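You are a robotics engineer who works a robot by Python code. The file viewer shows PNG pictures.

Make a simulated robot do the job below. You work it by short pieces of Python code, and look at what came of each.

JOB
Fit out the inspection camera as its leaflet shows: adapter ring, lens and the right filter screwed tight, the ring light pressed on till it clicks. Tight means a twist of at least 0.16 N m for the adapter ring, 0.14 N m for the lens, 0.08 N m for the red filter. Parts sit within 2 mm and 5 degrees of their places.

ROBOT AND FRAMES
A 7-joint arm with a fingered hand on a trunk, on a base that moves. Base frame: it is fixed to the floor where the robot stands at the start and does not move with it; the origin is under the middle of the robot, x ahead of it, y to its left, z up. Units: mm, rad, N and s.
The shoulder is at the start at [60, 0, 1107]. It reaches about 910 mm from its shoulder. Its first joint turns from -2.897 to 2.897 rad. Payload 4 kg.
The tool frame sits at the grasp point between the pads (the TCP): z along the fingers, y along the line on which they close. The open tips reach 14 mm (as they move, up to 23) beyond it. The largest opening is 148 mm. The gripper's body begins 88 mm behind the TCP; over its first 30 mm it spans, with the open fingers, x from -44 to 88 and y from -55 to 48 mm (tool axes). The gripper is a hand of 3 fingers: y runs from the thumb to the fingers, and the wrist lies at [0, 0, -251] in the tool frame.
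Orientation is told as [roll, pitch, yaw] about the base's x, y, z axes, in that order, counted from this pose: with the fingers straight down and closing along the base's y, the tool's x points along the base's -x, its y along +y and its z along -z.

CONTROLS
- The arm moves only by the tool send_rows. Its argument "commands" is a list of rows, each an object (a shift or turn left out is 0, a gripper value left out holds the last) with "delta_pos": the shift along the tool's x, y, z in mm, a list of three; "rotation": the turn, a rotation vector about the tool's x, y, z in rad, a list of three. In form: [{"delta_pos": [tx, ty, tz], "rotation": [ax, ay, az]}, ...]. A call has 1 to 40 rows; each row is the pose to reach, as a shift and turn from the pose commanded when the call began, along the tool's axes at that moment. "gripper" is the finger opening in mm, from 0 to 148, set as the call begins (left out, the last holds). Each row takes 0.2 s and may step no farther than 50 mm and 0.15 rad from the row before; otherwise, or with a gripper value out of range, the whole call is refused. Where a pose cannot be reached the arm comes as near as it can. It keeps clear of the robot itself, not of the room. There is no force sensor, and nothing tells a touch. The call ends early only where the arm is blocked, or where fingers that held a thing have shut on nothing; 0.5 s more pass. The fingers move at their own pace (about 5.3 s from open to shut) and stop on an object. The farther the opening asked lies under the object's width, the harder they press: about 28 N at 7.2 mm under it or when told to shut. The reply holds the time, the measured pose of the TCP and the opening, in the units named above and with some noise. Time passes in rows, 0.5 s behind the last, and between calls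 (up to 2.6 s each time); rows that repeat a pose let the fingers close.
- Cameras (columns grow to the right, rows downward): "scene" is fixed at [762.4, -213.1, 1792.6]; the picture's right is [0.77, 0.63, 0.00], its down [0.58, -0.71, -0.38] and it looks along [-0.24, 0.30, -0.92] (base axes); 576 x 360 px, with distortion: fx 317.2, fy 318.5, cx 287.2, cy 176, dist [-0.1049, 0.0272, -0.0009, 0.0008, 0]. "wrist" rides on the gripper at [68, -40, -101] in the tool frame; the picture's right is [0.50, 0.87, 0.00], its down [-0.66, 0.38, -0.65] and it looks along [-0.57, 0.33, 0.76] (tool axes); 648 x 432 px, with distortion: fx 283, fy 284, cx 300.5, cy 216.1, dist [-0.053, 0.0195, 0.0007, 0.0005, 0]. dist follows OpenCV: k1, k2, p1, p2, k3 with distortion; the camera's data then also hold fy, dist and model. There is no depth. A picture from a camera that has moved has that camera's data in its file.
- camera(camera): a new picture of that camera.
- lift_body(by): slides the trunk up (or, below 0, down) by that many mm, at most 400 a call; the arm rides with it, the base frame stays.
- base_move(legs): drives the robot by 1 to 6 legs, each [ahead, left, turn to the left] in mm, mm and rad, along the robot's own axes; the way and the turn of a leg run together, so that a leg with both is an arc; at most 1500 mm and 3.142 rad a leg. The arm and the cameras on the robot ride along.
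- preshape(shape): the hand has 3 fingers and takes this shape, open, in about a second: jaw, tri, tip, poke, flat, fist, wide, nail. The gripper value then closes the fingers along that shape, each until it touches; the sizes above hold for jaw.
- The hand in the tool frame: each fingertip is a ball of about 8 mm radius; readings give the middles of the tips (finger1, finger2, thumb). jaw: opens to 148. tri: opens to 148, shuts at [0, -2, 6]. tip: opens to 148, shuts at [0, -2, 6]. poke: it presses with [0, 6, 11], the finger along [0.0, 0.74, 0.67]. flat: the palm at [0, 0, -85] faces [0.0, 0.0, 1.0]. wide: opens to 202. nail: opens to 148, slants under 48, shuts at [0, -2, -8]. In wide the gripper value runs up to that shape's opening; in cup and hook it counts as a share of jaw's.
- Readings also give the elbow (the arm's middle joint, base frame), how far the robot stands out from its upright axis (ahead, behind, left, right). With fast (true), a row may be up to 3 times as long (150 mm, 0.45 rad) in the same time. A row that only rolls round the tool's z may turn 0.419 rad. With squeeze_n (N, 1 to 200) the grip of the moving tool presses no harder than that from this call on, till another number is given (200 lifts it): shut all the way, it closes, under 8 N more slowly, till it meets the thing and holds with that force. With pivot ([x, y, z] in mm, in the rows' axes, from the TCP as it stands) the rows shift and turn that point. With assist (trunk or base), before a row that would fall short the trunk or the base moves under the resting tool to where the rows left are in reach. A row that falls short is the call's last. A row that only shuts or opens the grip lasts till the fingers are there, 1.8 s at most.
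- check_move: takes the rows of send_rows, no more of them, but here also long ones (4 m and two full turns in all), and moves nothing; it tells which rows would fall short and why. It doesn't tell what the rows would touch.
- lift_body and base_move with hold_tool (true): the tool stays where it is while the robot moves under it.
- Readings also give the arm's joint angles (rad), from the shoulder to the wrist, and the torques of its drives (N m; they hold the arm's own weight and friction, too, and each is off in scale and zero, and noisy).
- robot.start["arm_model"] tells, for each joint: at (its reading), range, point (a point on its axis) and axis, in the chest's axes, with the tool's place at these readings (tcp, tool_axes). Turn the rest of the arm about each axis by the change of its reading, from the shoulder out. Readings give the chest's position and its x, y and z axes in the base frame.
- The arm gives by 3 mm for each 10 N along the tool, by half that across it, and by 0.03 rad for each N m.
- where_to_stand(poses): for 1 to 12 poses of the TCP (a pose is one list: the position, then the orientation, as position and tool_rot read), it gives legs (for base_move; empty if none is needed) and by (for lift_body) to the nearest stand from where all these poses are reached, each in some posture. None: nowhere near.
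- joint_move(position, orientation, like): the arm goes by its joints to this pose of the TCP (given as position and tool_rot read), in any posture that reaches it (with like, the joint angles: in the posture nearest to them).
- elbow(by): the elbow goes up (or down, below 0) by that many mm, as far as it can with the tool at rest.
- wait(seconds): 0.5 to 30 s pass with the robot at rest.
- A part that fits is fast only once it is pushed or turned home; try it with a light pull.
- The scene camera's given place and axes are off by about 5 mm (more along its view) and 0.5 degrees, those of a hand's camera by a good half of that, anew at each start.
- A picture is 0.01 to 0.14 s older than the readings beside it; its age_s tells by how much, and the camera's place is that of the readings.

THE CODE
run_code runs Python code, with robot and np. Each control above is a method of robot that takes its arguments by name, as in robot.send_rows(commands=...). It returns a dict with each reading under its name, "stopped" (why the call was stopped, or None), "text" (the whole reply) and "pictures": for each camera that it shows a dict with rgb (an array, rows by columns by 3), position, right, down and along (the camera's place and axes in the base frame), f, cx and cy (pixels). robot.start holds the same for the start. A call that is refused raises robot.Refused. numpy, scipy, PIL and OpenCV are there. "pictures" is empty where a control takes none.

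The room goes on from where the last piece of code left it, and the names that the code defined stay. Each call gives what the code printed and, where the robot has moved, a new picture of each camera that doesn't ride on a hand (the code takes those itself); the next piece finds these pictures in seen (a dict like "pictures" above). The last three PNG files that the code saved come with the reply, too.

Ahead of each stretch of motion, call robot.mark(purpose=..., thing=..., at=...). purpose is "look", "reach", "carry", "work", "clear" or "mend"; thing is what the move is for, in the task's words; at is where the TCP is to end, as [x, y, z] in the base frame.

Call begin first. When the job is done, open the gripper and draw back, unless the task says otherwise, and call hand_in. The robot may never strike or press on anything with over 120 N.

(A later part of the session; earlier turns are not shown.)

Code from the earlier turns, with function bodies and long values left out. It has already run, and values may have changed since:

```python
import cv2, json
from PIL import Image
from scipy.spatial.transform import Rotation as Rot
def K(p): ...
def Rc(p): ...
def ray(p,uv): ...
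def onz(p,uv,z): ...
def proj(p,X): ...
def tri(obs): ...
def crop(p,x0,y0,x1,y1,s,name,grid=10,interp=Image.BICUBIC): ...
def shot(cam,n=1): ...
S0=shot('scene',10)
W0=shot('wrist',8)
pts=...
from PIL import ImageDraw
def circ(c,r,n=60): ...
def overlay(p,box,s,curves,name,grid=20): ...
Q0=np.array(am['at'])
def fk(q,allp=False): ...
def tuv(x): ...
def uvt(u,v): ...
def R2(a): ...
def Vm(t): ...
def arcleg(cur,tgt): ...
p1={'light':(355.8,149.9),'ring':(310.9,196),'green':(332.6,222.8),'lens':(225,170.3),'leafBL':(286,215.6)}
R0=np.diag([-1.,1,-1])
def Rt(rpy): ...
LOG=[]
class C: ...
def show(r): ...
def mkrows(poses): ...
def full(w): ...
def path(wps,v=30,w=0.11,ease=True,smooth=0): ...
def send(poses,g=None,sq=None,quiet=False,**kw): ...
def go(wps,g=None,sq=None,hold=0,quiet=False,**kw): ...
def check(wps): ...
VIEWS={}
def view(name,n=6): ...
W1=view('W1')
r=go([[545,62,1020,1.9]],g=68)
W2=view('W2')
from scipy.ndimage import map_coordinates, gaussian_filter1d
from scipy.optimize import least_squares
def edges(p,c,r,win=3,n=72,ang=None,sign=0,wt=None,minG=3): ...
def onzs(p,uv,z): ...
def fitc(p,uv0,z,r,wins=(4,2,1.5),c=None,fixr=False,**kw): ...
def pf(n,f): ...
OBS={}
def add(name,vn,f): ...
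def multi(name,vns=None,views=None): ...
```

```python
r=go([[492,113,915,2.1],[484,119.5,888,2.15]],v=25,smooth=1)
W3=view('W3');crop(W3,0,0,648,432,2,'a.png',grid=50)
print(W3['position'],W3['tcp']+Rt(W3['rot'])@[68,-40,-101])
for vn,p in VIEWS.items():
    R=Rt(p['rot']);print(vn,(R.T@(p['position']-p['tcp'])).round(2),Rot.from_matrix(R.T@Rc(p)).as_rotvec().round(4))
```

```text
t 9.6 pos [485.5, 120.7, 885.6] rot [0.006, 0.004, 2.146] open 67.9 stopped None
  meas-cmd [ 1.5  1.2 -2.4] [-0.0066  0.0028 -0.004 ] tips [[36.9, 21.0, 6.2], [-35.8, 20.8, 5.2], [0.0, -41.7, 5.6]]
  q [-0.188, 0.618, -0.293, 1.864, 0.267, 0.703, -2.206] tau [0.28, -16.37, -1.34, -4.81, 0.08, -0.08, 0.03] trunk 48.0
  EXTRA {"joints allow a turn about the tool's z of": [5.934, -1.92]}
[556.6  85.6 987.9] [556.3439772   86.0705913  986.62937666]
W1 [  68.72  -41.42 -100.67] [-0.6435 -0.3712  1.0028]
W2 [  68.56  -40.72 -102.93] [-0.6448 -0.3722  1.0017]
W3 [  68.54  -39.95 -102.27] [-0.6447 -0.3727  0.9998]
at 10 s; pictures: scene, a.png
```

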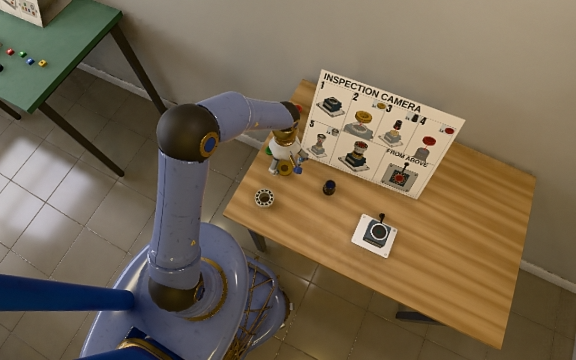

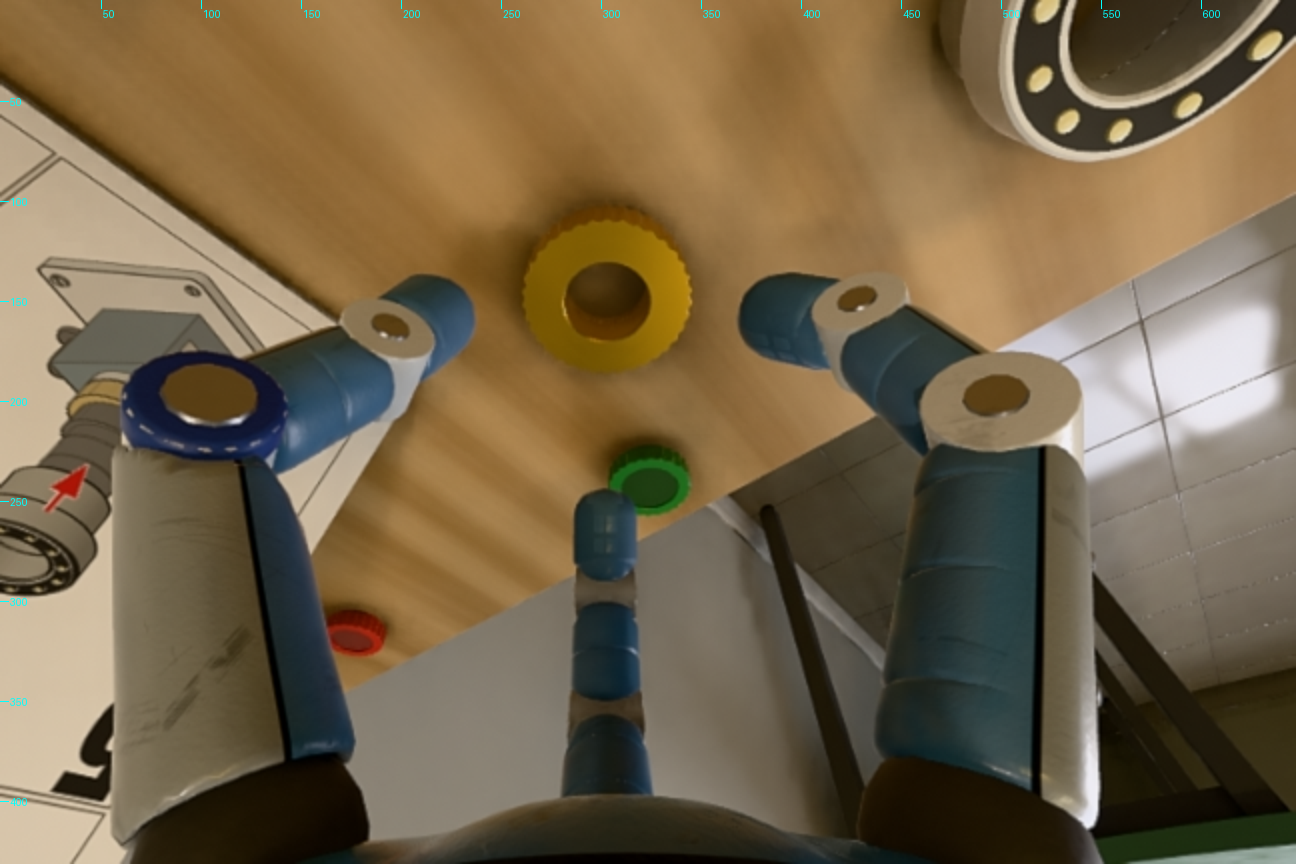

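```python
add('ring_in','W3',fitc(W3,(303.5,150.5),840,12.6,sign=1))
add('green_in','W3',fitc(W3,(325,242),834,11.5,wins=(2,1.5,1),sign=1,wt=[0,1,0]))
add('light_in','W3',fitc(W3,None,866,16.7,c=[507.5,-4.6],wins=(5,3,2),sign=1))
for k in('ring_in','light_in','green_in'):multi(k);multi(k,['W2','W3'])
add('ring_out','W3',fitc(W3,(303.5,150.5),840,25,wins=(3,2,1.5)))
R=Rt(W3['rot']);tips=W3['tcp']+W3['tips']@R.T
def ballc(p,c,r=8):
    d=c-p['position'];d/=np.linalg.norm(d);a=np.cross(d,[0,0,1.]);a/=np.linalg.norm(a);b=np.cross(d,a);t=np.linspace(0,6.284,40)
    return c+r*(np.outer(np.cos(t),a)+np.outer(np.sin(t),b))
overlay(W3,(170,85,440,300),5,[(ballc(W3,t),'red') for t in tips],'a.png')
crop(W3,250,90,360,195,11,'b.png')
print(robot.start['pictures']['wrist']['position'])
for L in LOG:
    rr=L[2];p,Rr=fk(np.array(rr['joint angles']));Ca=np.array(rr['chest axes']).T
    print(rr['chest position'],rr['chest axes'],(rr['chest position']+Ca@p).round(1),rr['position'],Rot.from_matrix(Ca@Rr@R0).as_euler('xyz').round(4),rr['tool_rot'])
```

```text
ring_in@W3 [485.71 118.8  840.  ] r 12.53 rms 0.13 n 61 [303.3 151.2]
green_in@W3 [403.53 141.33 834.  ] r 11.41 rms 0.12 n 58 [324.4 243.9]
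light_in@W3 [507.87  -2.38 866.  ] r 16.24 rms 0.03 n 32 [587.8  -7.2]
ring_in [486.43 118.96 841.01  12.44] rms 0.78
ring_in [486.26 118.5  842.06  12.44] rms 0.37
light_in [507.07  -4.33 863.55  16.55] rms 0.87
light_in [505.82  -5.05 862.27  16.75] rms 0.33
green_in [405.52 141.2  836.55  11.12] rms 0.86
green_in [400.75 142.95 831.43  11.53] rms 0.53
ring_out@W3 [485.63 119.05 840.  ] r 24.09 rms 0.16 n 63 [303.  151.5]
[ 247.4 -194.9 1261.2]
[568.7, -382.8, 1106.8] [[-0.1996, 0.9799, -0.0001], [-0.9799, -0.1996, 0.0], [0.0, 0.0001, 1.0]] [ 548.    62.6 1017.9] [546.9, 62.3, 1017.6] [-0.0041  0.0027  1.8945] [-0.004, 0.003, 1.896]
[568.8, -382.7, 1107.2] [[-0.1996, 0.9799, -0.0002], [-0.9799, -0.1996, 0.0001], [0.0, 0.0002, 1.0]] [485.  120.3 885.3] [485.5, 120.7, 885.6] [0.0053 0.0034 2.1471] [0.006, 0.004, 2.146]
at 10 s; pictures: a.png, b.png
```

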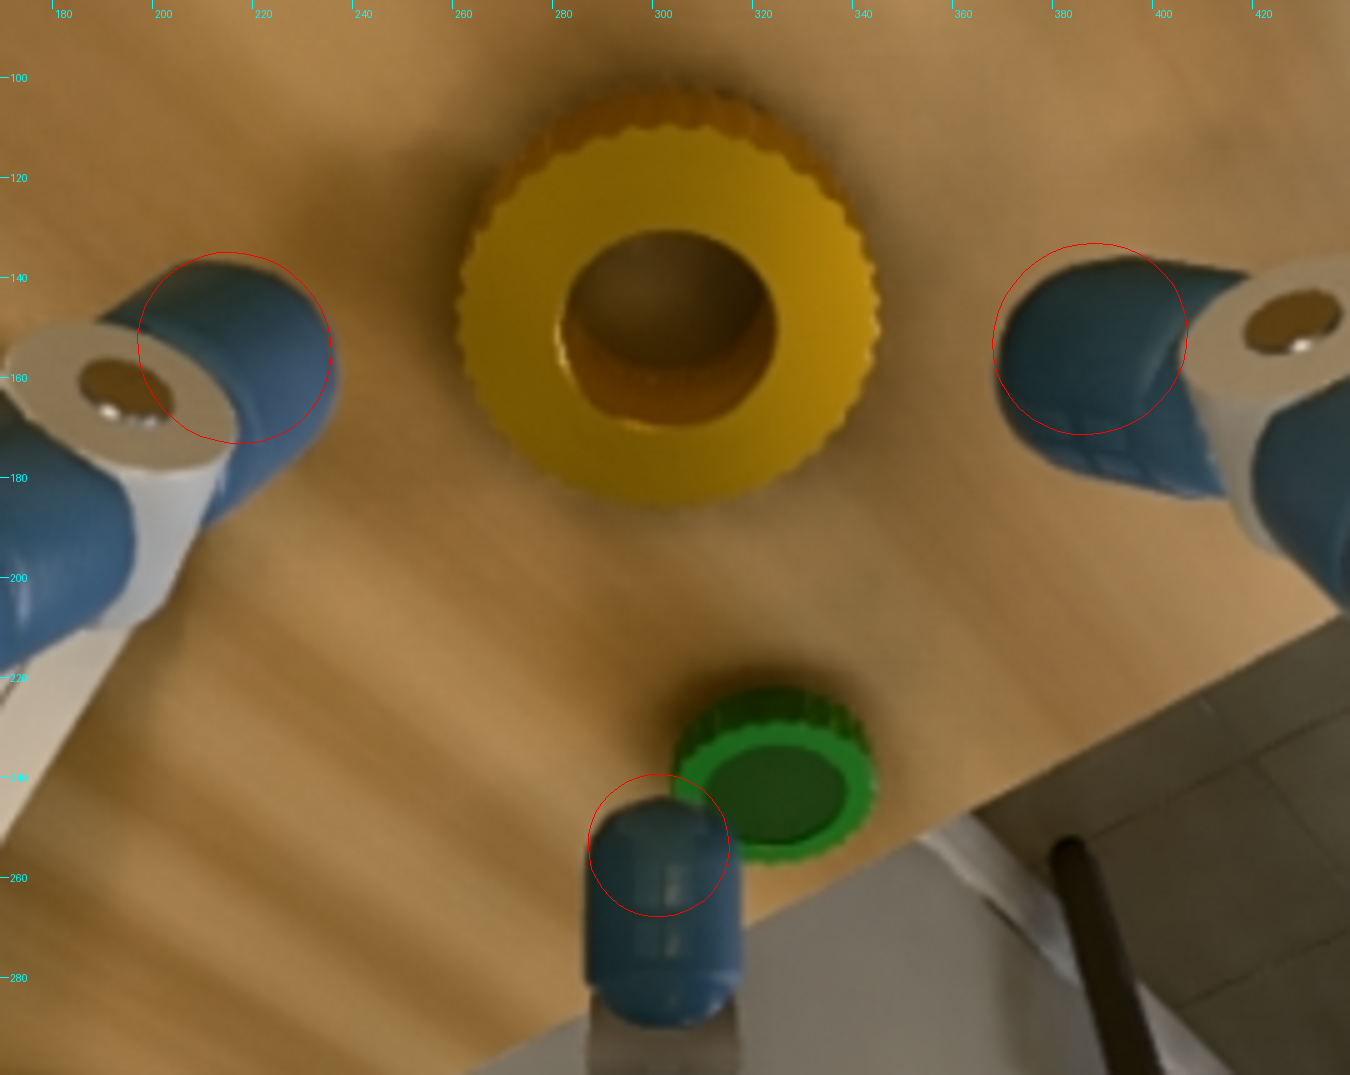

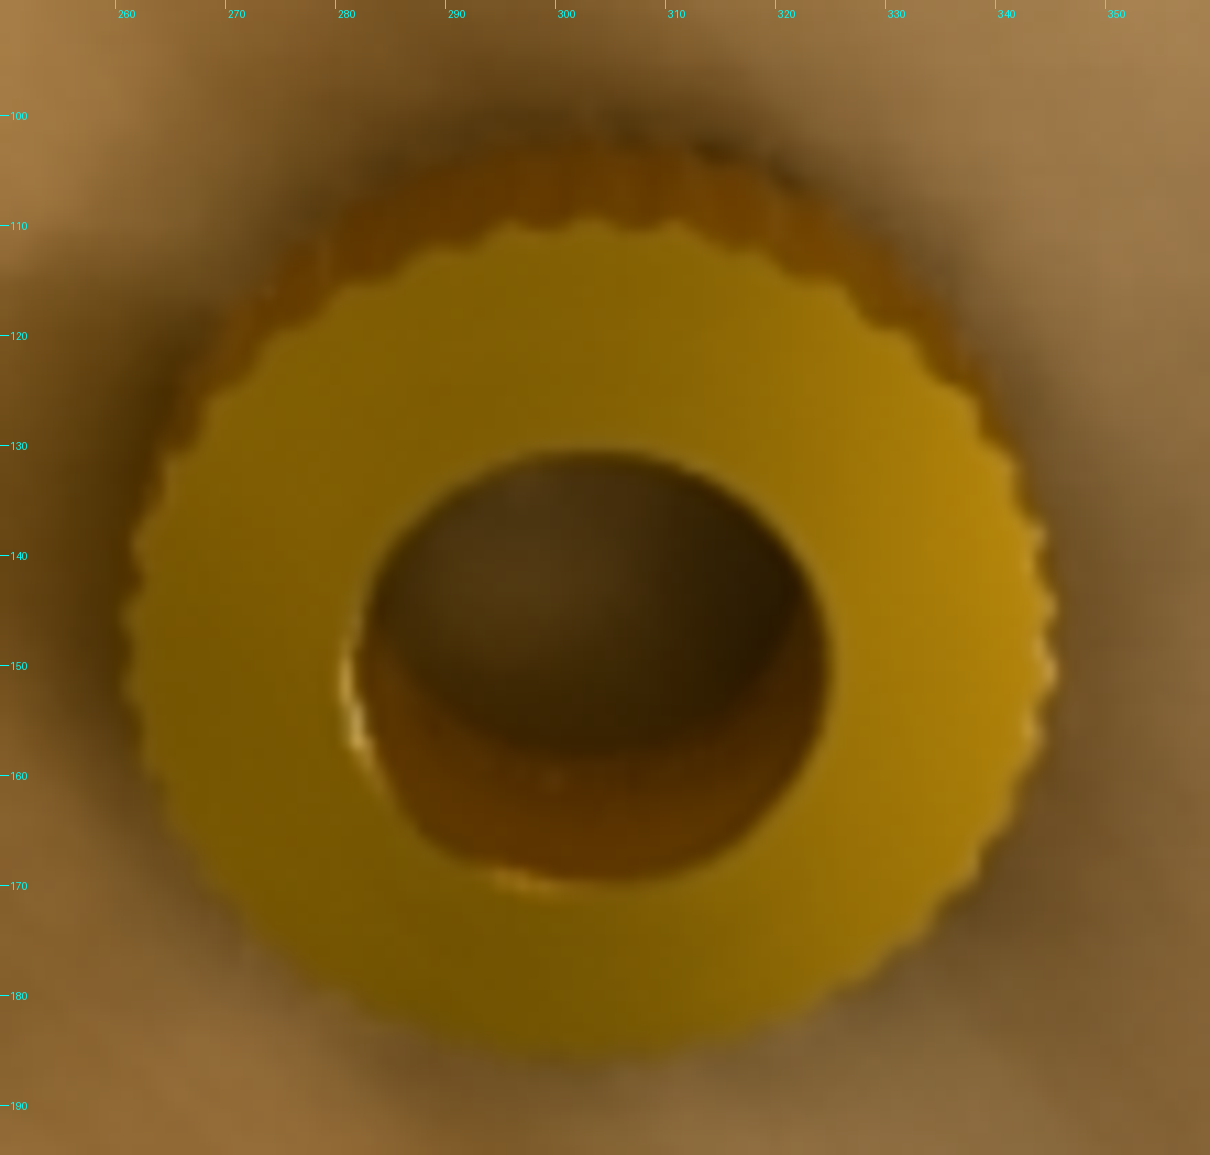

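```python
def zat(p,uv,c,r,far):
    o,d=ray(p,uv);a=d[:2]@d[:2];b=2*(o[:2]-c[:2])@d[:2];cc=np.sum((o[:2]-c[:2])**2)-r*r
    t=(-b+(1 if far else -1)*np.sqrt(b*b-4*a*cc))/2/a;return o[2]+t*d[2]
c=np.array([485.7,118.9]);print('bore bottom',zat(W3,(302.5,158.3),c,12.53,True),'knurl bottom',zat(W3,(303,102),c,24.4,False),'knurl top',zat(W3,(303,109.3),c,24.4,False))
crop(W3,295,212,355,268,14,'a.png');crop(W3,150,290,210,340,14,'b.png')
print('corner',tri([(W1,(439.5,118)),(W2,(533.5,47.5))]),'leafBL',tri([(W1,(286,215.6)),(W2,(257,194.5)),(W0,(403.1,225.7))]))
crop(W3,455,0,648,100,6,'c.png')
```

```text
bore bottom 825.7844221801499 knurl bottom 828.8872645328058 knurl top 840.0702874701772
corner (array([ 429.87794542, -121.30314959,  824.19800883]), [1.3041072445794866, 1.3041072445793753]) leafBL (array([485.29372959, 193.14584894, 828.71223364]), [1.3525812515815687, 1.5359235370845343, 1.6262511073881936])
at 10 s; pictures: a.png, b.png, c.png
```

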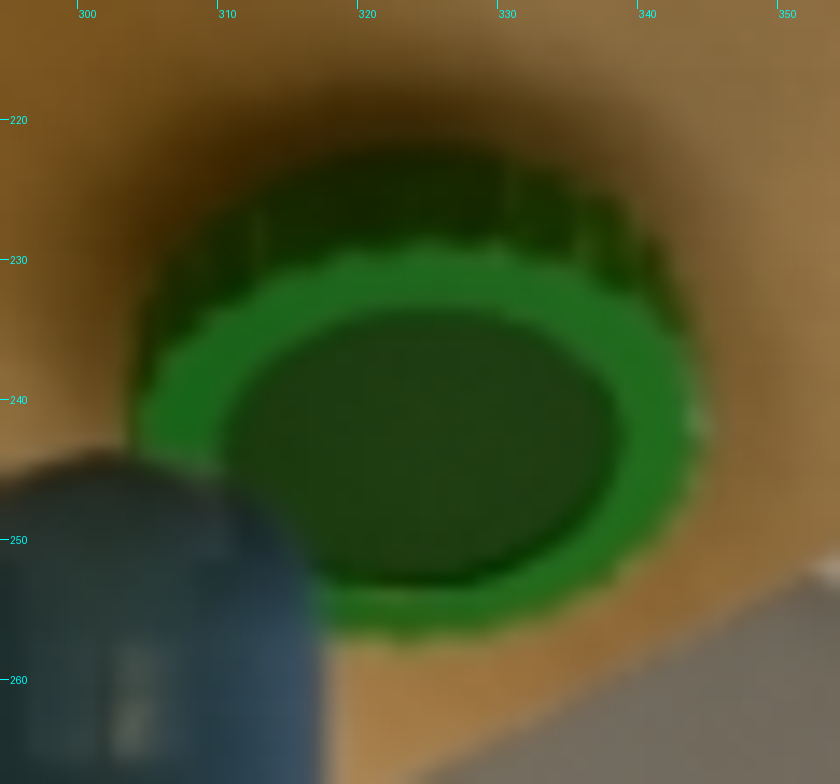

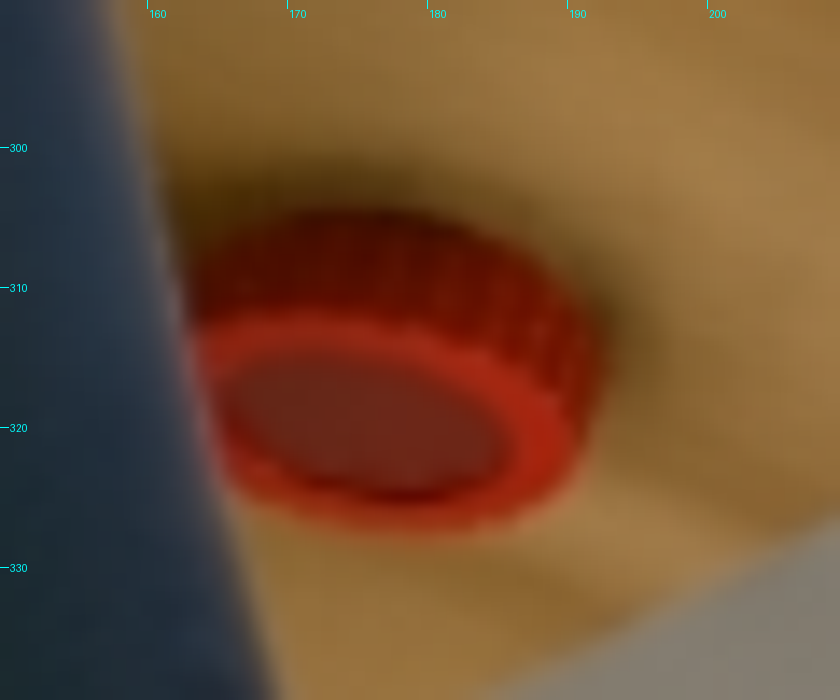

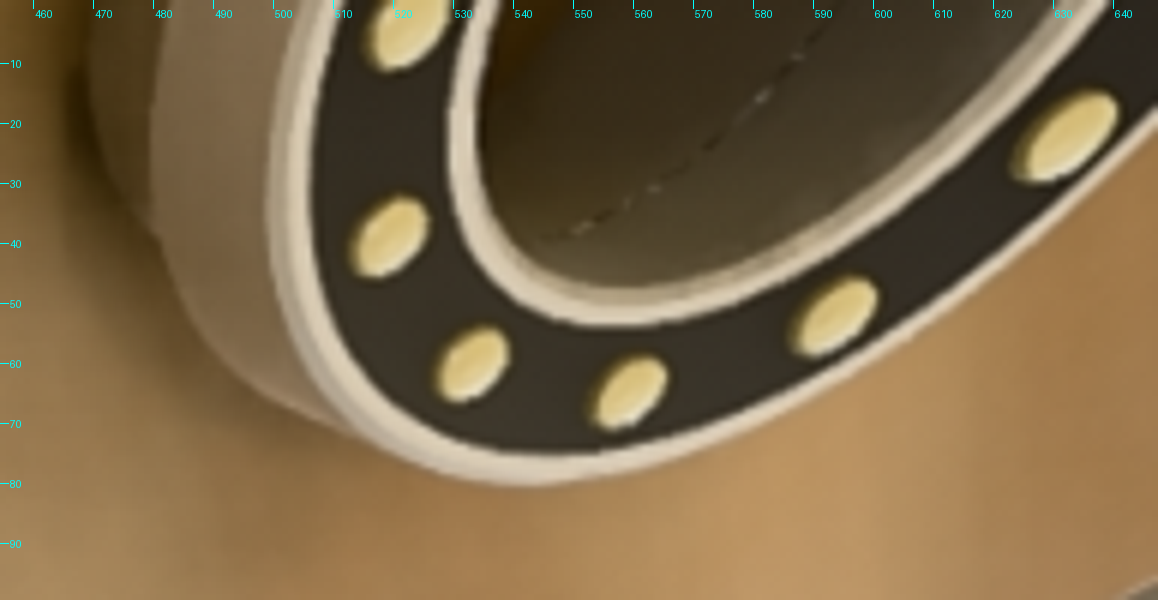

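```python
C.p=C.p+np.array([1.6,0.7,-2.4]);C.rpy[2]-=0.002
r=go([[486.8,118.6,842,2.15]],v=14)
W4=view('W4');crop(W4,170,85,440,300,5,'a.png',grid=20)
add('ring_in','W4',fitc(W4,None,840,12.6,c=[485.7,118.9],sign=1,wins=(6,3,2)))
add('ring_out','W4',fitc(W4,None,840,24.1,c=OBS['ring_in']['W4']['c'],wins=(3,2)))
multi('ring_in',['W3','W4']);multi('ring_in',['W2','W3','W4']);multi('ring_out')
R=Rt(W4['rot']);print((R.T@(W4['position']-W4['tcp'])).round(2))
```

```text
t 11.3 pos [486.0, 117.8, 844.7] rot [0.006, 0.004, 2.146] open 67.9 stopped None
  meas-cmd [-0.8 -0.8  2.7] [-0.0066  0.0028 -0.004 ] tips [[36.9, 21.0, 6.2], [-35.8, 20.8, 5.2], [0.0, -41.7, 5.6]]
  q [-0.152, 0.696, -0.251, 1.885, 0.291, 0.6, -2.231] tau [0.06, -16.9, -1.31, -4.37, 0.01, -0.11, 0.05] trunk 48.0
  EXTRA {"joints allow a turn about the tool's z of": [5.934, -1.92]}
ring_in@W4 [485.3 116.5 840. ] r 12.33 rms 0.11 n 70 [300.7 199.3]
ring_out@W4 [485.31 116.66 840.  ] r 23.79 rms 0.21 n 67 [300.4 199.4]
ring_in [483.74 118.41 836.94  12.71] rms 0.79
ring_in [484.88 118.3  839.2   12.46] rms 0.94
ring_out [483.18 118.93 836.1   24.69] rms 0.81
[  70.74  -39.13 -100.75]
at 11 s; pictures: scene, a.png
```

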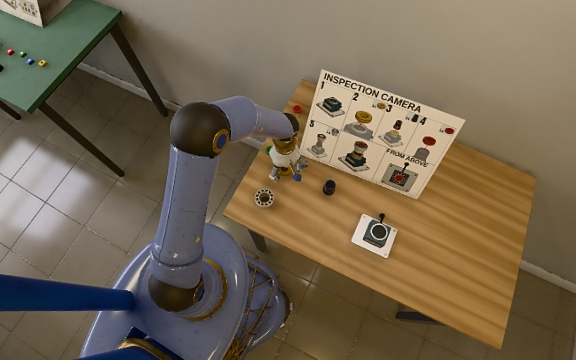

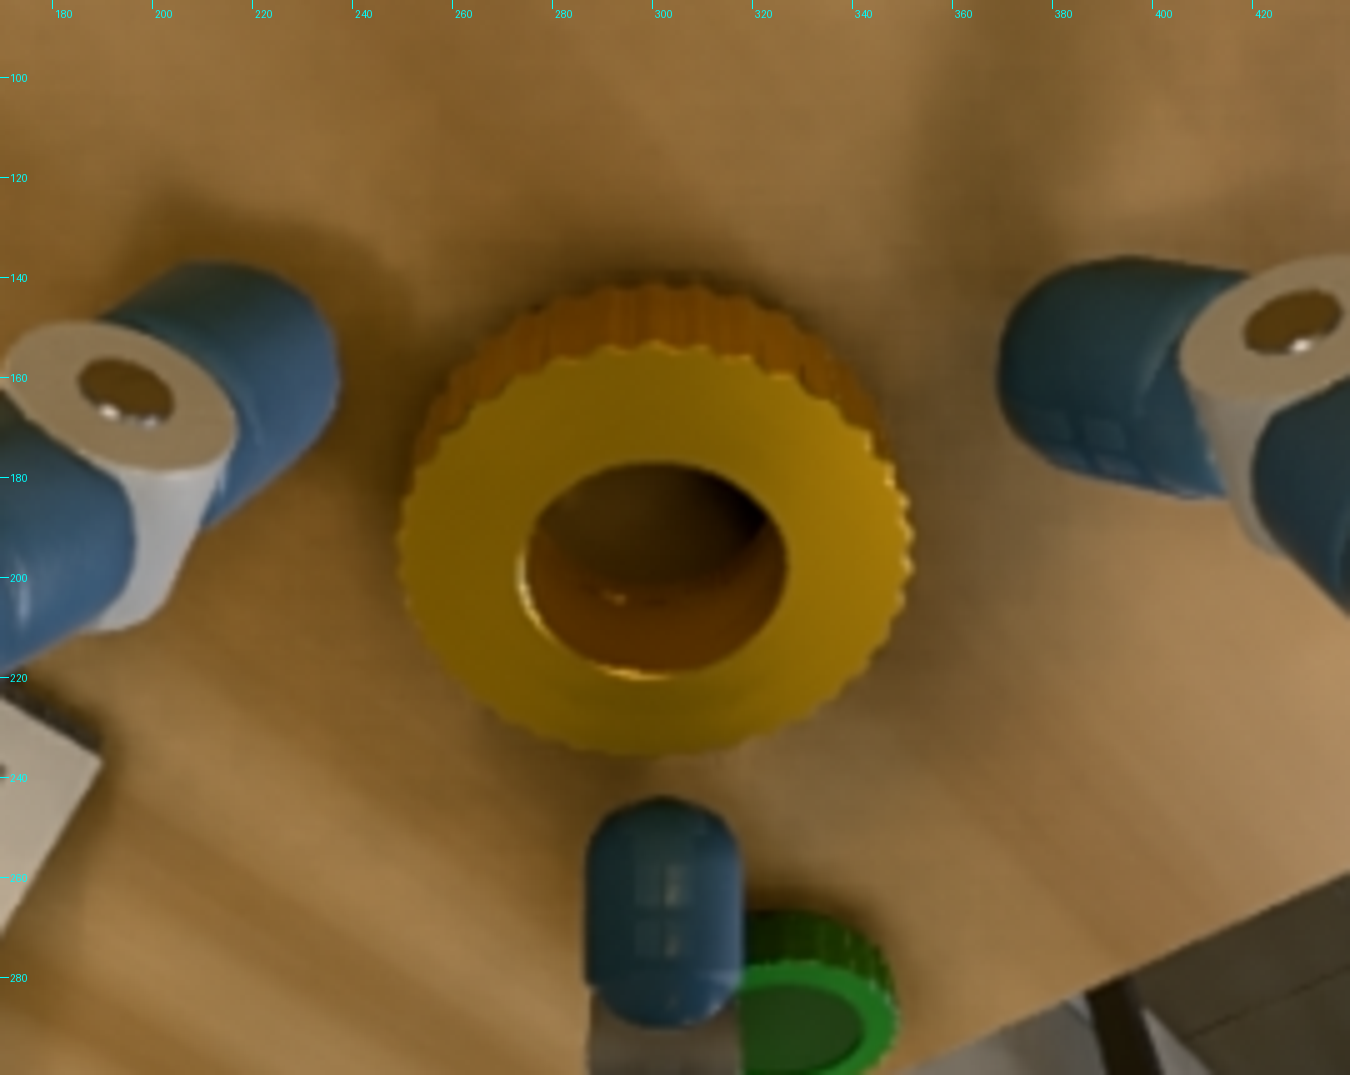

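```python
C.l0=0
def chest(l0=None,l1=None):
    L=LOG[(C.l0 if l0 is None else l0):l1]
    cp=np.mean([np.array(x[2]['chest position'])+[0,0,x[2]['trunk travel left (down, up)'][1]-48] for x in L],0)
    Ca=np.mean([np.array(x[2]['chest axes']).T for x in L],0);u,_,vt=np.linalg.svd(Ca);return cp,u@vt
def pose(q,ch=None):
    cp,Ca=ch or chest();p,R=fk(np.array(q));return cp+Ca@p,Ca@R
for L in LOG:
    rr=L[2];p,R=pose(rr['joint angles']);print(L[0],p.round(1),rr['position'],Rot.from_matrix(R@R0).as_euler('xyz').round(4),rr['tool_rot'],rr['chest position'])
ex=[];er=[]
for vn,v in VIEWS.items():
    p,R=pose(v['q']);ex.append(R.T@(v['position']-p));er.append(Rot.from_matrix(R.T@Rc(v)).as_rotvec());print(vn,ex[-1].round(1),er[-1].round(4))
EXT=[np.array([68.4,-39.7,-101.3]),Rot.from_rotvec(np.mean(er,0)).as_matrix()]
def repose(v,ext=None,d=None):
    ext=ext or EXT;p,R=pose(v['q'],v.get('ch'))
    if d is not None: p=p+d[:3];R=Rot.from_rotvec(d[3:]).as_matrix()@R
    w=dict(v);w['position']=p+R@ext[0];M=R@ext[1];w['right'],w['down'],w['along']=M.T;w['P']=p;w['R']=R;return w
V2={k:repose(v) for k,v in VIEWS.items()}
for k in('ring_in','light_in','green_in','ring_out'):multi(k,views=V2)
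multi('ring_in',['W3','W4'],V2)
for vn in OBS['ring_in']:
    X=onzs(V2[vn],OBS['ring_in'][vn]['E'],839)[:,:2];s=least_squares(lambda x:np.linalg.norm(X-x[:2],axis=1)-x[2],[485,118,12]);print(vn,s.x.round(2))
```

```text
[ 545.   62. 1020.] [ 548.    62.7 1018.1] [546.9, 62.3, 1017.6] [-0.0041  0.0027  1.8945] [-0.004, 0.003, 1.896] [568.7, -382.8, 1106.8]
[484.  119.5 888. ] [484.9 120.3 885.2] [485.5, 120.7, 885.6] [0.0052 0.0034 2.1471] [0.006, 0.004, 2.146] [568.8, -382.7, 1107.2]
[486.8 118.6 842. ] [487.7 116.6 844. ] [486.0, 117.8, 844.7] [0.0042 0.0025 2.1465] [0.006, 0.004, 2.146] [568.7, -382.8, 1107.2]
W1 [  67.6  -40.  -101.4] [-0.6444 -0.3723  1.0009]
W2 [  68.5  -39.7 -102.4] [-0.645  -0.3714  1.0004]
W3 [  68.5  -40.7 -102.7] [-0.645  -0.3721  1.0012]
W4 [  68.6  -38.5 -101.5] [-0.6462 -0.3714  1.0032]
ring_in [486.29 118.03 840.52  12.3 ] rms 0.7
light_in [506.44  -4.57 862.36  16.57] rms 0.53
green_in [405.22 140.82 835.86  11.09] rms 0.74
ring_out [483.08 119.18 835.15  24.74] rms 0.23
ring_in [483.21 118.92 835.28  12.83] rms 0.14
W1 [486.19 119.38  12.3 ]
W2 [485.04 119.66  12.57]
W3 [485.02 118.16  12.49]
W4 [485.72 117.59  12.41]
at 11 s; pictures: none, as the robot has not moved
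```

```python
def tiles(items,name,h=12,s=12,cols=5):
    rows=(len(items)+cols-1)//cols;W_=2*h*s;im=Image.new('RGB',(cols*W_,rows*W_))
    for i,(p,uv,lab) in enumerate(items):
        H,Wd=p['rgb'].shape[:2]
        x=int(np.clip(round(uv[0]),h,Wd-h));y=int(np.clip(round(uv[1]),h,H-h));t=crop(p,x-h,y-h,x+h,y+h,s,None,grid=5);d=ImageDraw.Draw(t)
        X,Y=(uv[0]-x+h+.5)*s,(uv[1]-y+h+.5)*s;d.ellipse([X-2,Y-2,X+2,Y+2],fill='red');d.text((30,W_-14),lab,fill='white');im.paste(t,((i%cols)*W_,(i//cols)*W_))
    im.save(name)
crop(W4,0,0,648,432,2,'a.png',grid=50)
tiles([(W0,(403.1,225.7),'BL0'),(W1,(286,215.6),'BL1'),(W2,(257,194.5),'BL2'),(W4,(190,237),'BL4'),(W0,(280.6,130.8),'t1 0'),(W1,(439.5,118),'t1 1'),(W2,(533.5,47.5),'t1 2'),(W1,(277,302),'t2 1'),(W2,(239,319.5),'t2 2')],'b.png')
```

```text
at 11 s; pictures: a.png, b.png
```

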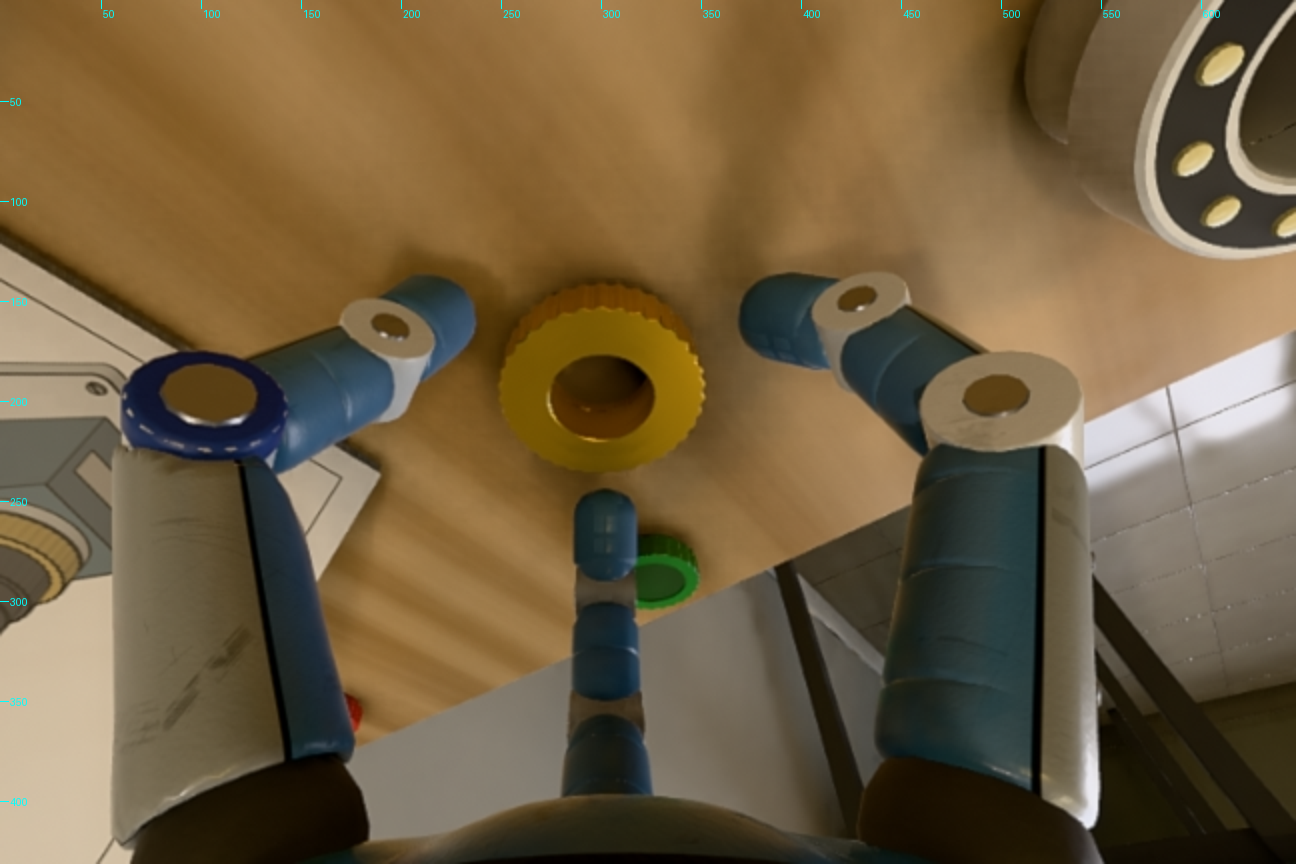

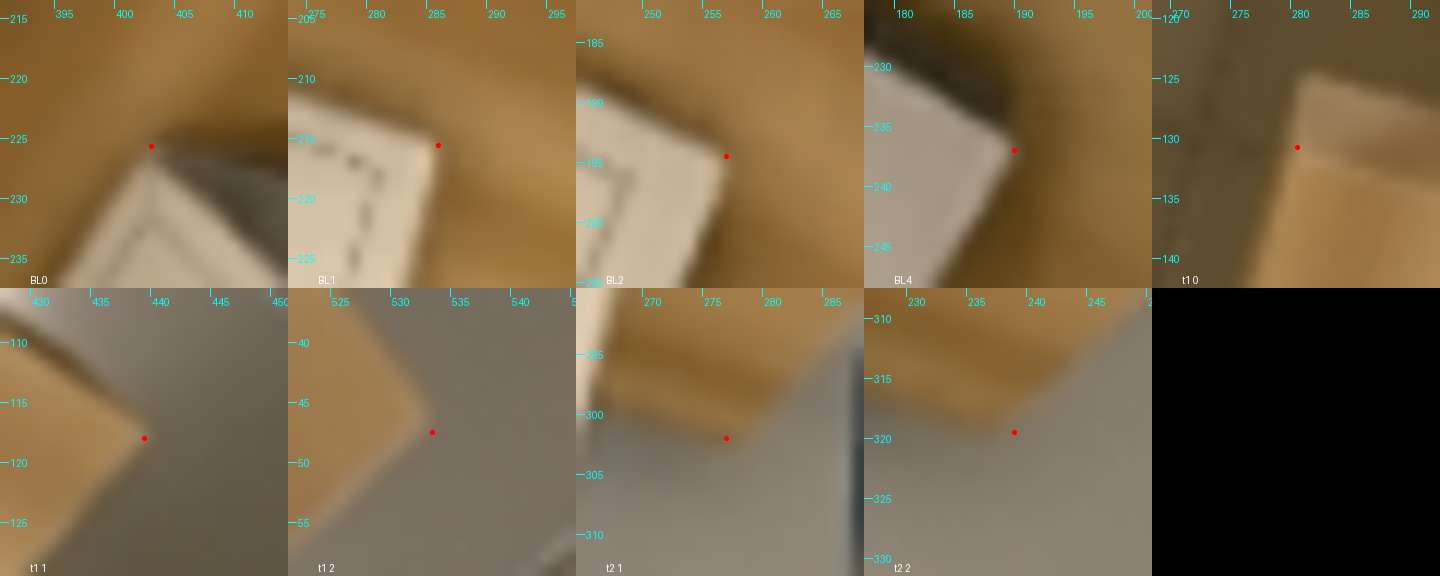

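```python
from scipy import ndimage as ndi
def leds(p,c,z=863):
    out={}
    H,Wd=p['rgb'].shape[:2]
    gx,gy=np.meshgrid(np.arange(-30,30,.2),np.arange(-30,30,.2));X=np.c_[gx.ravel()+c[0],gy.ravel()+c[1],0*gx.ravel()+z];q=proj(p,X)
    g=map_coordinates(p['rgb'][...,0],[q[:,1],q[:,0]],order=1,cval=-1).reshape(gx.shape)
    lab,n=ndi.label(g>150)
    for i in range(1,n+1):
        m=lab==i;x,y=gx[m].mean(),gy[m].mean()
        if 3<m.sum()*.04<25 and 19<np.hypot(x,y)<27 and (g[ndi.binary_dilation(m,iterations=2)]>=0).all():
            out[np.degrees(np.arctan2(y,x))%360]=proj(p,[x+c[0],y+c[1],z])[0]
    return out
PTS={'BL':{'W0':(403,225.7),'W1':(285.8,215.5),'W2':(257,194.5),'W4':(190.2,236.9)},'t1':{'W0':(280.3,131),'W1':(439.7,117.6),'W2':(533.2,46.3)},'t2':{'W1':(278,302.3),'W2':(238,319.5)}}
W0['q']=Q0.copy();W0['ch']=(np.array([0,0,1107.]),np.eye(3));VIEWS['W0']=W0
for vn,c in(('W0',onz(W0,(317.6,207.9),863)),('W1',onz(W1,(355.7,150.2),863)),('W2',onz(W2,(392.6,78.4),863)),('W3',[506.6,-4.5]),('W4',[506.6,-6])):
    L=leds(VIEWS[vn],c);print(vn,np.round(sorted(L)))
    if vn=='W0':a0=min(L)
    for a,uv in L.items(): PTS.setdefault('led%d'%(round((a-a0)/30)%12),{})[vn]=uv
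add('ring_in','W0',fitc(W0,(376,216.4),839,12.4,sign=1,wins=(2,1.5)))
add('green_in','W0',fitc(W0,(412.7,189.9),835,11.4,sign=1,wins=(1.5,1),wt=[0,1,0]))
add('green_in','W4',fitc(W4,(327,288.5),834,11.4,sign=1,wins=(2,1.5,1),wt=[0,1,-.5]))
PTS['red']={'W1':(286.3,273.2),'W2':(251.7,283),'W3':(175.8,320)}
def bundle(vns,circs,pts=None,verbose=True,sp=.5,sr=.001,loose={'W0':(3,.005)},extra=None,sext=(2.5,.005)):
    pts=[k for k in (pts if pts is not None else PTS) if sum(v in vns for v in PTS[k])>1]
    Vb={k:repose(VIEWS[k],EXT0) for k in vns}
    x0=[np.zeros(7+6*len(vns))]
    for k in pts:x0.append(tri([(Vb[v],uv) for v,uv in PTS[k].items() if v in vns])[0])
    for k in circs:f=list(OBS[k].values())[-1];x0.append(np.r_[f['c'],f['r']])
    x0=np.concatenate(x0)
    und=lambda uv:np.c_[cv2.undistortPointsIter(np.array(uv,float).reshape(-1,1,2),K(W1),np.array(W1['dist'],float),None,None,(3,50,1e-9))[:,0],np.ones(len(np.reshape(uv,(-1,2))))]
    PU={k:{v:und(uv)[0] for v,uv in PTS[k].items() if v in vns} for k in pts};CU={k:{v:und(f['E']) for v,f in OBS[k].items() if v in vns} for k in circs}
    def f(x):
        e0=EXT0[0]+x[:3];e1=Rot.from_rotvec(x[3:6]).as_matrix()@EXT0[1];res=[x[:3]/sext[0],x[3:6]/sext[1],x[6:7]/.2];cam={}
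        for i,v in enumerate(vns):
            d=x[7+6*i:13+6*i];a,b=loose.get(v,(sp,sr));res+=[d[:3]/a,d[3:]/b]
            R=Rot.from_rotvec(d[3:]).as_matrix()@Vb[v]['R'];cam[v]=(Vb[v]['P']+d[:3]+R@e0,R@e1)
        j=7+6*len(vns)
        for k in pts:
            for v,n in PU[k].items():
                c=(x[j:j+3]-cam[v][0])@cam[v][1];res.append((c[:2]/c[2]-n[:2])*283/.4)
            j+=3
        for k in circs:
            for v,n in CU[k].items():
                o,M=cam[v];d=n@M.T;t=(x[j+2]-o[2])/d[:,2];X=o[:2]+d[:,:2]*t[:,None]
                res.append(((np.linalg.norm(X-x[j:j+2],axis=1)-x[j+3])*283/t-(x[6] if k.endswith('_in') else 0))/.5)
            j+=4
        if extra: res.append(extra(e0,e1))
        return np.concatenate(res)
    s=least_squares(f,x0,x_scale='jac',loss='soft_l1',f_scale=2);x=s.x;sd=np.sqrt(np.diag(np.linalg.pinv(s.jac.T@s.jac)))
    out={'ext':[EXT0[0]+x[:3],Rot.from_rotvec(x[3:6]).as_matrix()@EXT0[1]],'d':{}}
    print('ext',x[:3].round(2),x[3:6].round(4),'sd',sd[:3].round(2),sd[3:6].round(4),'bias',x[6].round(2),'cost',round(s.cost,1),len(s.fun))
    for i,v in enumerate(vns):
        out['d'][v]=x[7+6*i:13+6*i]
        if verbose:print(' ',v,out['d'][v][:3].round(2),out['d'][v][3:].round(4))
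    j=7+6*len(vns)
    for k in pts:
        out[k]=x[j:j+3]
        if verbose and not k.startswith('led'):print(' ',k,x[j:j+3].round(2))
        j+=3
    for k in circs:out[k]=x[j:j+4];print(' ',k,x[j:j+4].round(2),'sd',sd[j:j+4].round(2));j+=4
    out['V']={v:repose(VIEWS[v],out['ext'],out['d'][v]) for v in vns}
    return out
EXT0=[EXT[0].copy(),EXT[1].copy()]
B=bundle(['W0','W1','W2','W3','W4'],['ring_in','ring_out','green_in'])
print(np.mean([B[k] for k in B if k.startswith('led')],0))
v=B['V']['W4'];print('ring in tool',v['R'].T@(B['ring_in'][:3]-v['P']),v['P'])
```

```text
W0 [ 41.  99. 129. 159. 190. 251. 282. 312. 342.]
W1 [ 42.  72. 102. 131. 248. 279. 309. 340.]
W2 [ 10.  41.  71. 101. 131. 160. 190. 220. 249. 279. 309. 340.]
W3 [102. 134. 164. 193. 222.]
W4 [ 74. 106. 136.]
ring_in@W0 [488.75 117.81 839.  ] r 12.52 rms 0.29 n 66 [376.  216.7]
green_in@W0 [406.17 138.81 835.  ] r 10.91 rms 0.17 n 64 [413.  190.5]
green_in@W4 [403.64 139.01 834.  ] r 11.23 rms 0.09 n 47 [325.9 291.3]
ext [ 1.49 -1.63 -0.03] [ 0.0007  0.0029 -0.0039] sd [1.7  1.61 2.5 ] [0.0019 0.0019 0.0038] bias -0.27 cost 82.8 861
  W0 [ 0.66 -1.32 -0.09] [ 0.0013  0.0005 -0.002 ]
  W1 [-0.26  0.1   0.18] [ 0.0003 -0.0001  0.0007]
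  W2 [ 0.   -0.45 -0.26] [-0.0004 -0.0001  0.0006]
  W3 [0.21 0.04 0.3 ] [ 0.0001 -0.0004 -0.0005]
  W4 [ 0.02  0.32 -0.22] [-0.      0.0005 -0.0005]
  BL [483.89 193.43 824.51]
  t1 [ 429.81 -126.47  818.37]
  t2 [297.31 450.94 822.44]
  red [368.96 328.98 831.2 ]
  ring_in [485.83 118.1  835.38  12.93] sd [1.64 1.59 2.6  0.07]
  ring_out [485.59 118.4  835.02  24.71] sd [1.65 1.6  2.62 0.11]
  green_in [403.26 140.28 830.53  11.67] sd [1.63 1.54 2.6  0.08]
[505.988255    -7.53486589 862.07834414]
ring in tool [-2.06872969  0.87641681  8.37179388] [487.71344322 116.87561039 843.75310796]
at 11 s; pictures: none, as the robot has not moved
```

```python
EXT=B['ext']
r=go([np.r_[C.p+[-1.6,1.0,-7.0],2.15]],v=4)
def look(name,n=6):
    v=view(name,n);v['ch']=chest();w=repose(v);print(name,'FK',w['P'].round(2),Rot.from_matrix(w['R']@R0).as_euler('xyz').round(4),'cmd',C.p.round(1),'zaxis',w['R'][:,2].round(4));return w
for k in('W1','W2','W3','W4'):VIEWS[k]['ch']=chest()
def intool(w,X): return (w['R'].T@(np.array(X[:3])-w['P']))
def byr(w,f,r):
    o=w['position'];return o+(f['c']-o)*r/f['r']
w=look('W5');f=fitc(w,None,835.3,12.9,c=[485.8,118.1],sign=1);add('ring_in','W5',f);print(intool(w,f['c']))
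crop(w,170,85,440,300,4,'a.png',grid=20)
```

```text
t 12.0 pos [485.8, 118.1, 835.9] rot [0.006, 0.004, 2.146] open 67.9 stopped None
  meas-cmd [ 0.6 -1.5  0.9] [-0.0066  0.0028 -0.004 ] tips [[36.9, 21.0, 6.2], [-35.8, 20.8, 5.2], [0.0, -41.7, 5.6]]
  q [-0.148, 0.716, -0.243, 1.88, 0.295, 0.585, -2.231] tau [0.16, -17.08, -1.21, -4.2, 0.05, -0.08, 0.05] trunk 48.0
  EXTRA {"joints allow a turn about the tool's z of": [5.934, -1.92]}
W5 FK [486.47 117.17 835.79] [0.0042 0.0031 2.1461] cmd [485.2 119.6 835. ] zaxis [-0.0019 -0.0049 -1.    ]
ring_in@W5 [486.02 118.09 835.3 ] r 12.79 rms 0.10 n 66 [300.  207.2]
[-1.01929107 -0.12163843  0.48526106]
at 12 s; pictures: scene, a.png
```

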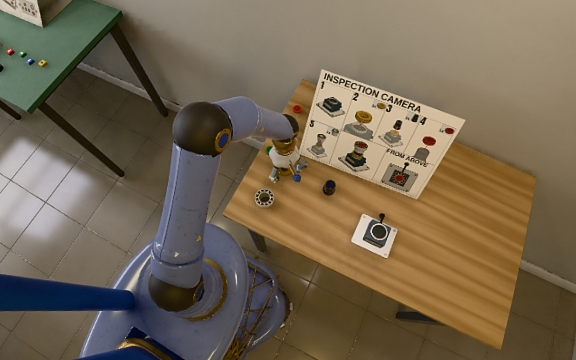

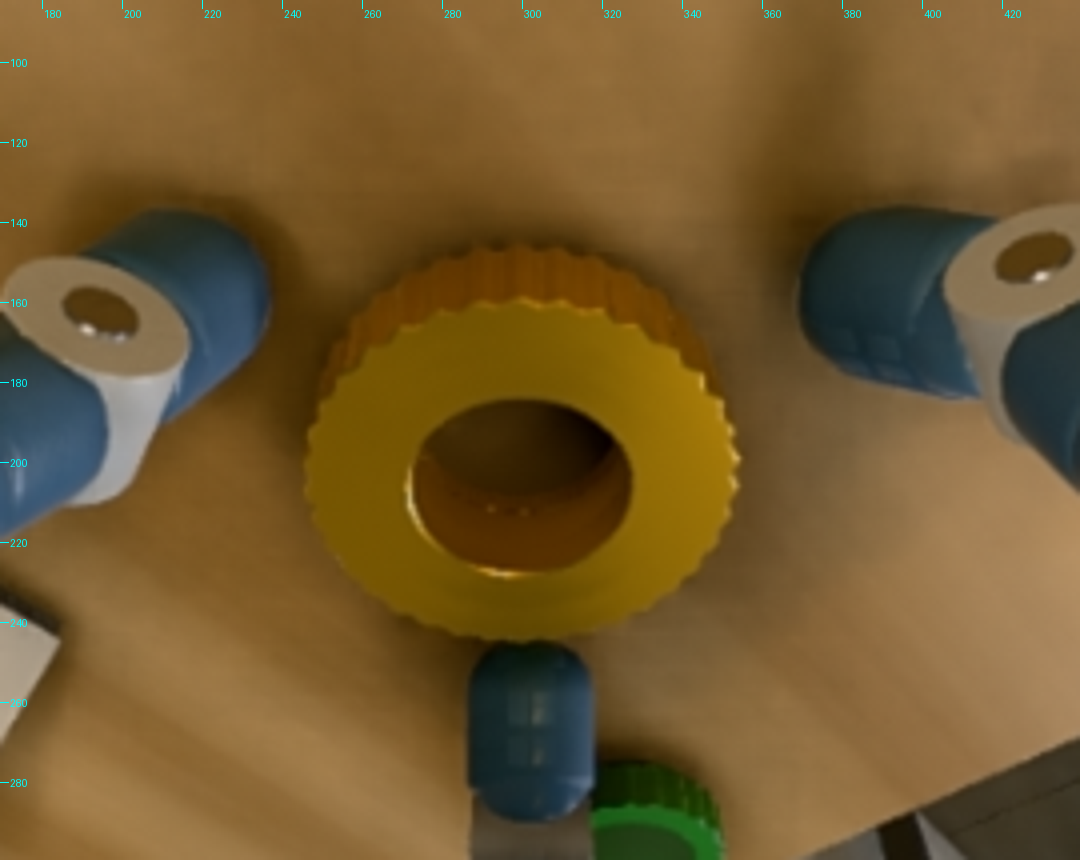

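```python
def here(): return np.r_[C.p,C.rpy]
def tipc(r):
    t=np.array(r['fingertips']);s=least_squares(lambda x:np.linalg.norm(t[:,:2]-x[:2],axis=1)-x[2],[0,0,30]);return s.x.round(2),t[:,2].mean().round(2)
r=send([here()],g=36,sq=16);print(tipc(r))
w=look('G1');f=fitc(w,None,835.3,12.9,c=[485.8,118.1],sign=1);pf('held',f);print(intool(w,f['c']))
crop(w,170,85,440,300,4,'a.png',grid=20)
```

```text
t 13.0 pos [485.7, 118.1, 835.8] rot [0.006, 0.004, 2.146] open 46.8 stopped None
  meas-cmd [ 0.5 -1.5  0.8] [-0.0066  0.0028 -0.004 ] tips [[25.7, 15.3, 5.1], [-26.5, 16.2, 5.2], [-0.7, -29.3, 5.1]]
  q [-0.148, 0.716, -0.243, 1.881, 0.295, 0.585, -2.231] tau [-0.17, -16.33, -1.26, -4.93, 0.02, -0.11, 0.1] trunk 48.0
  EXTRA {"joints allow a turn about the tool's z of": [5.934, -1.92]}
(array([-0.66,  0.79, 30.09]), np.float64(5.13))
G1 FK [486.57 116.67 835.61] [0.0046 0.004  2.1459] cmd [485.2 119.6 835. ] zaxis [-0.0017 -0.0059 -1.    ]
held [484.97 116.68 835.3 ] r 12.81 rms 0.10 n 66 [302.9 208.5]
[-0.87547206  1.33489968  0.3150254 ]
at 13 s; pictures: scene, a.png
```

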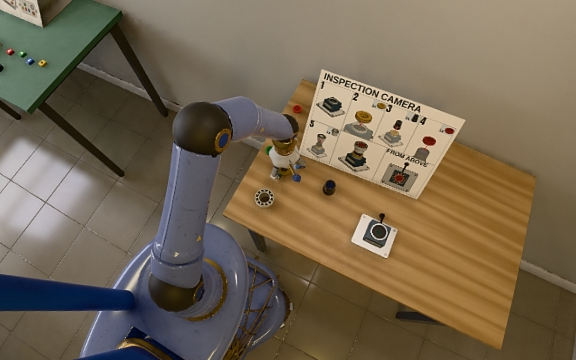

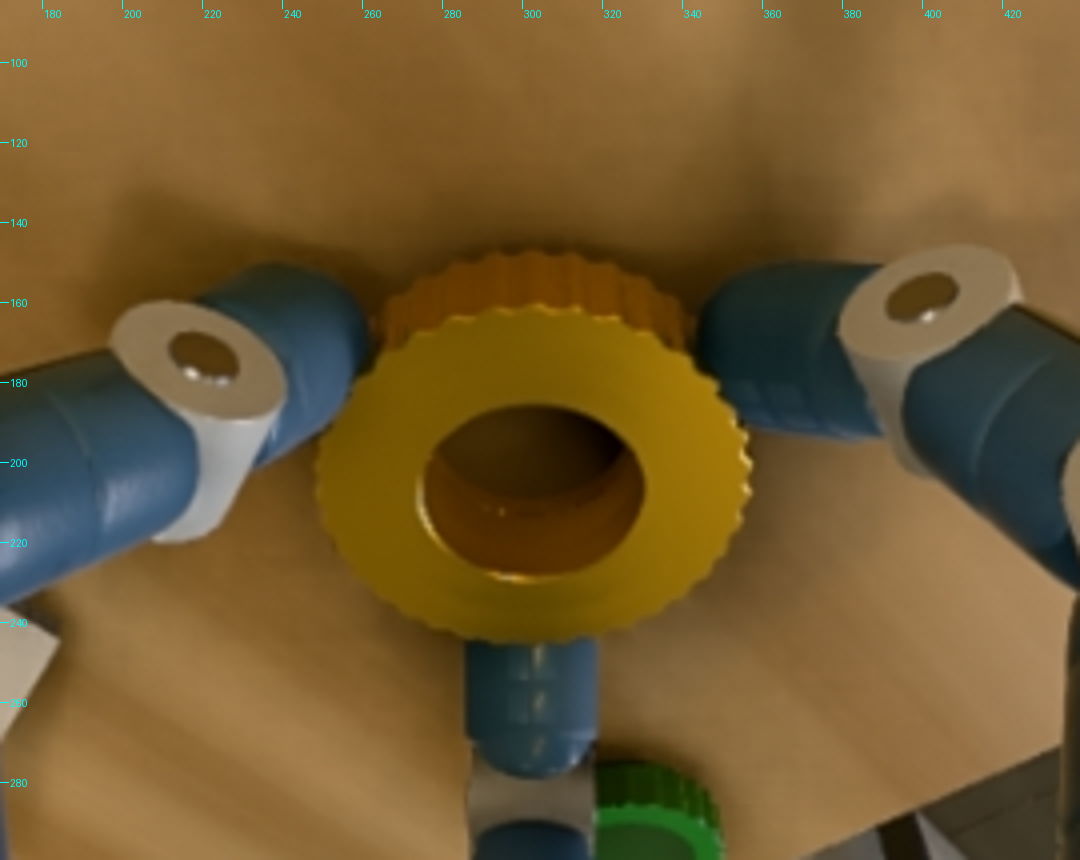

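```python
robot.mark(purpose='carry',thing='adapter ring',at=[845,130,886])
r=go([[486,119,870,2.15],[520,120,925,2.13],[600,122,940,2.1],[815,134,940,2.0]],v=28,smooth=1);print(tipc(r))
w=look('M1');crop(w,0,0,648,432,2,'a.png',grid=50)
```

```text
t 17.1 pos [814.1, 132.5, 941.5] rot [0.002, -0.002, 1.998] open 47.0 stopped None
  meas-cmd [-0.9 -1.5  1.5] [ 0.001   0.0026 -0.002 ] tips [[25.7, 15.3, 5.1], [-27.3, 15.5, 5.0], [-0.7, -29.3, 5.1]]
  q [0.449, 0.703, -0.4, 1.513, 0.309, 0.988, -2.731] tau [-0.07, -17.31, -2.06, -6.53, 0.02, -0.14, 0.09] trunk 48.0
  EXTRA {"joints allow a turn about the tool's z of": [6.283, -1.047]}
(array([-0.85,  0.91, 30.21]), np.float64(5.07))
M1 FK [814.94 131.09 942.46] [ 9.000e-04 -1.900e-03  1.997e+00] cmd [815. 134. 940.] zaxis [-0.0016  0.0014 -1.    ]
at 17 s; pictures: scene, a.png
```

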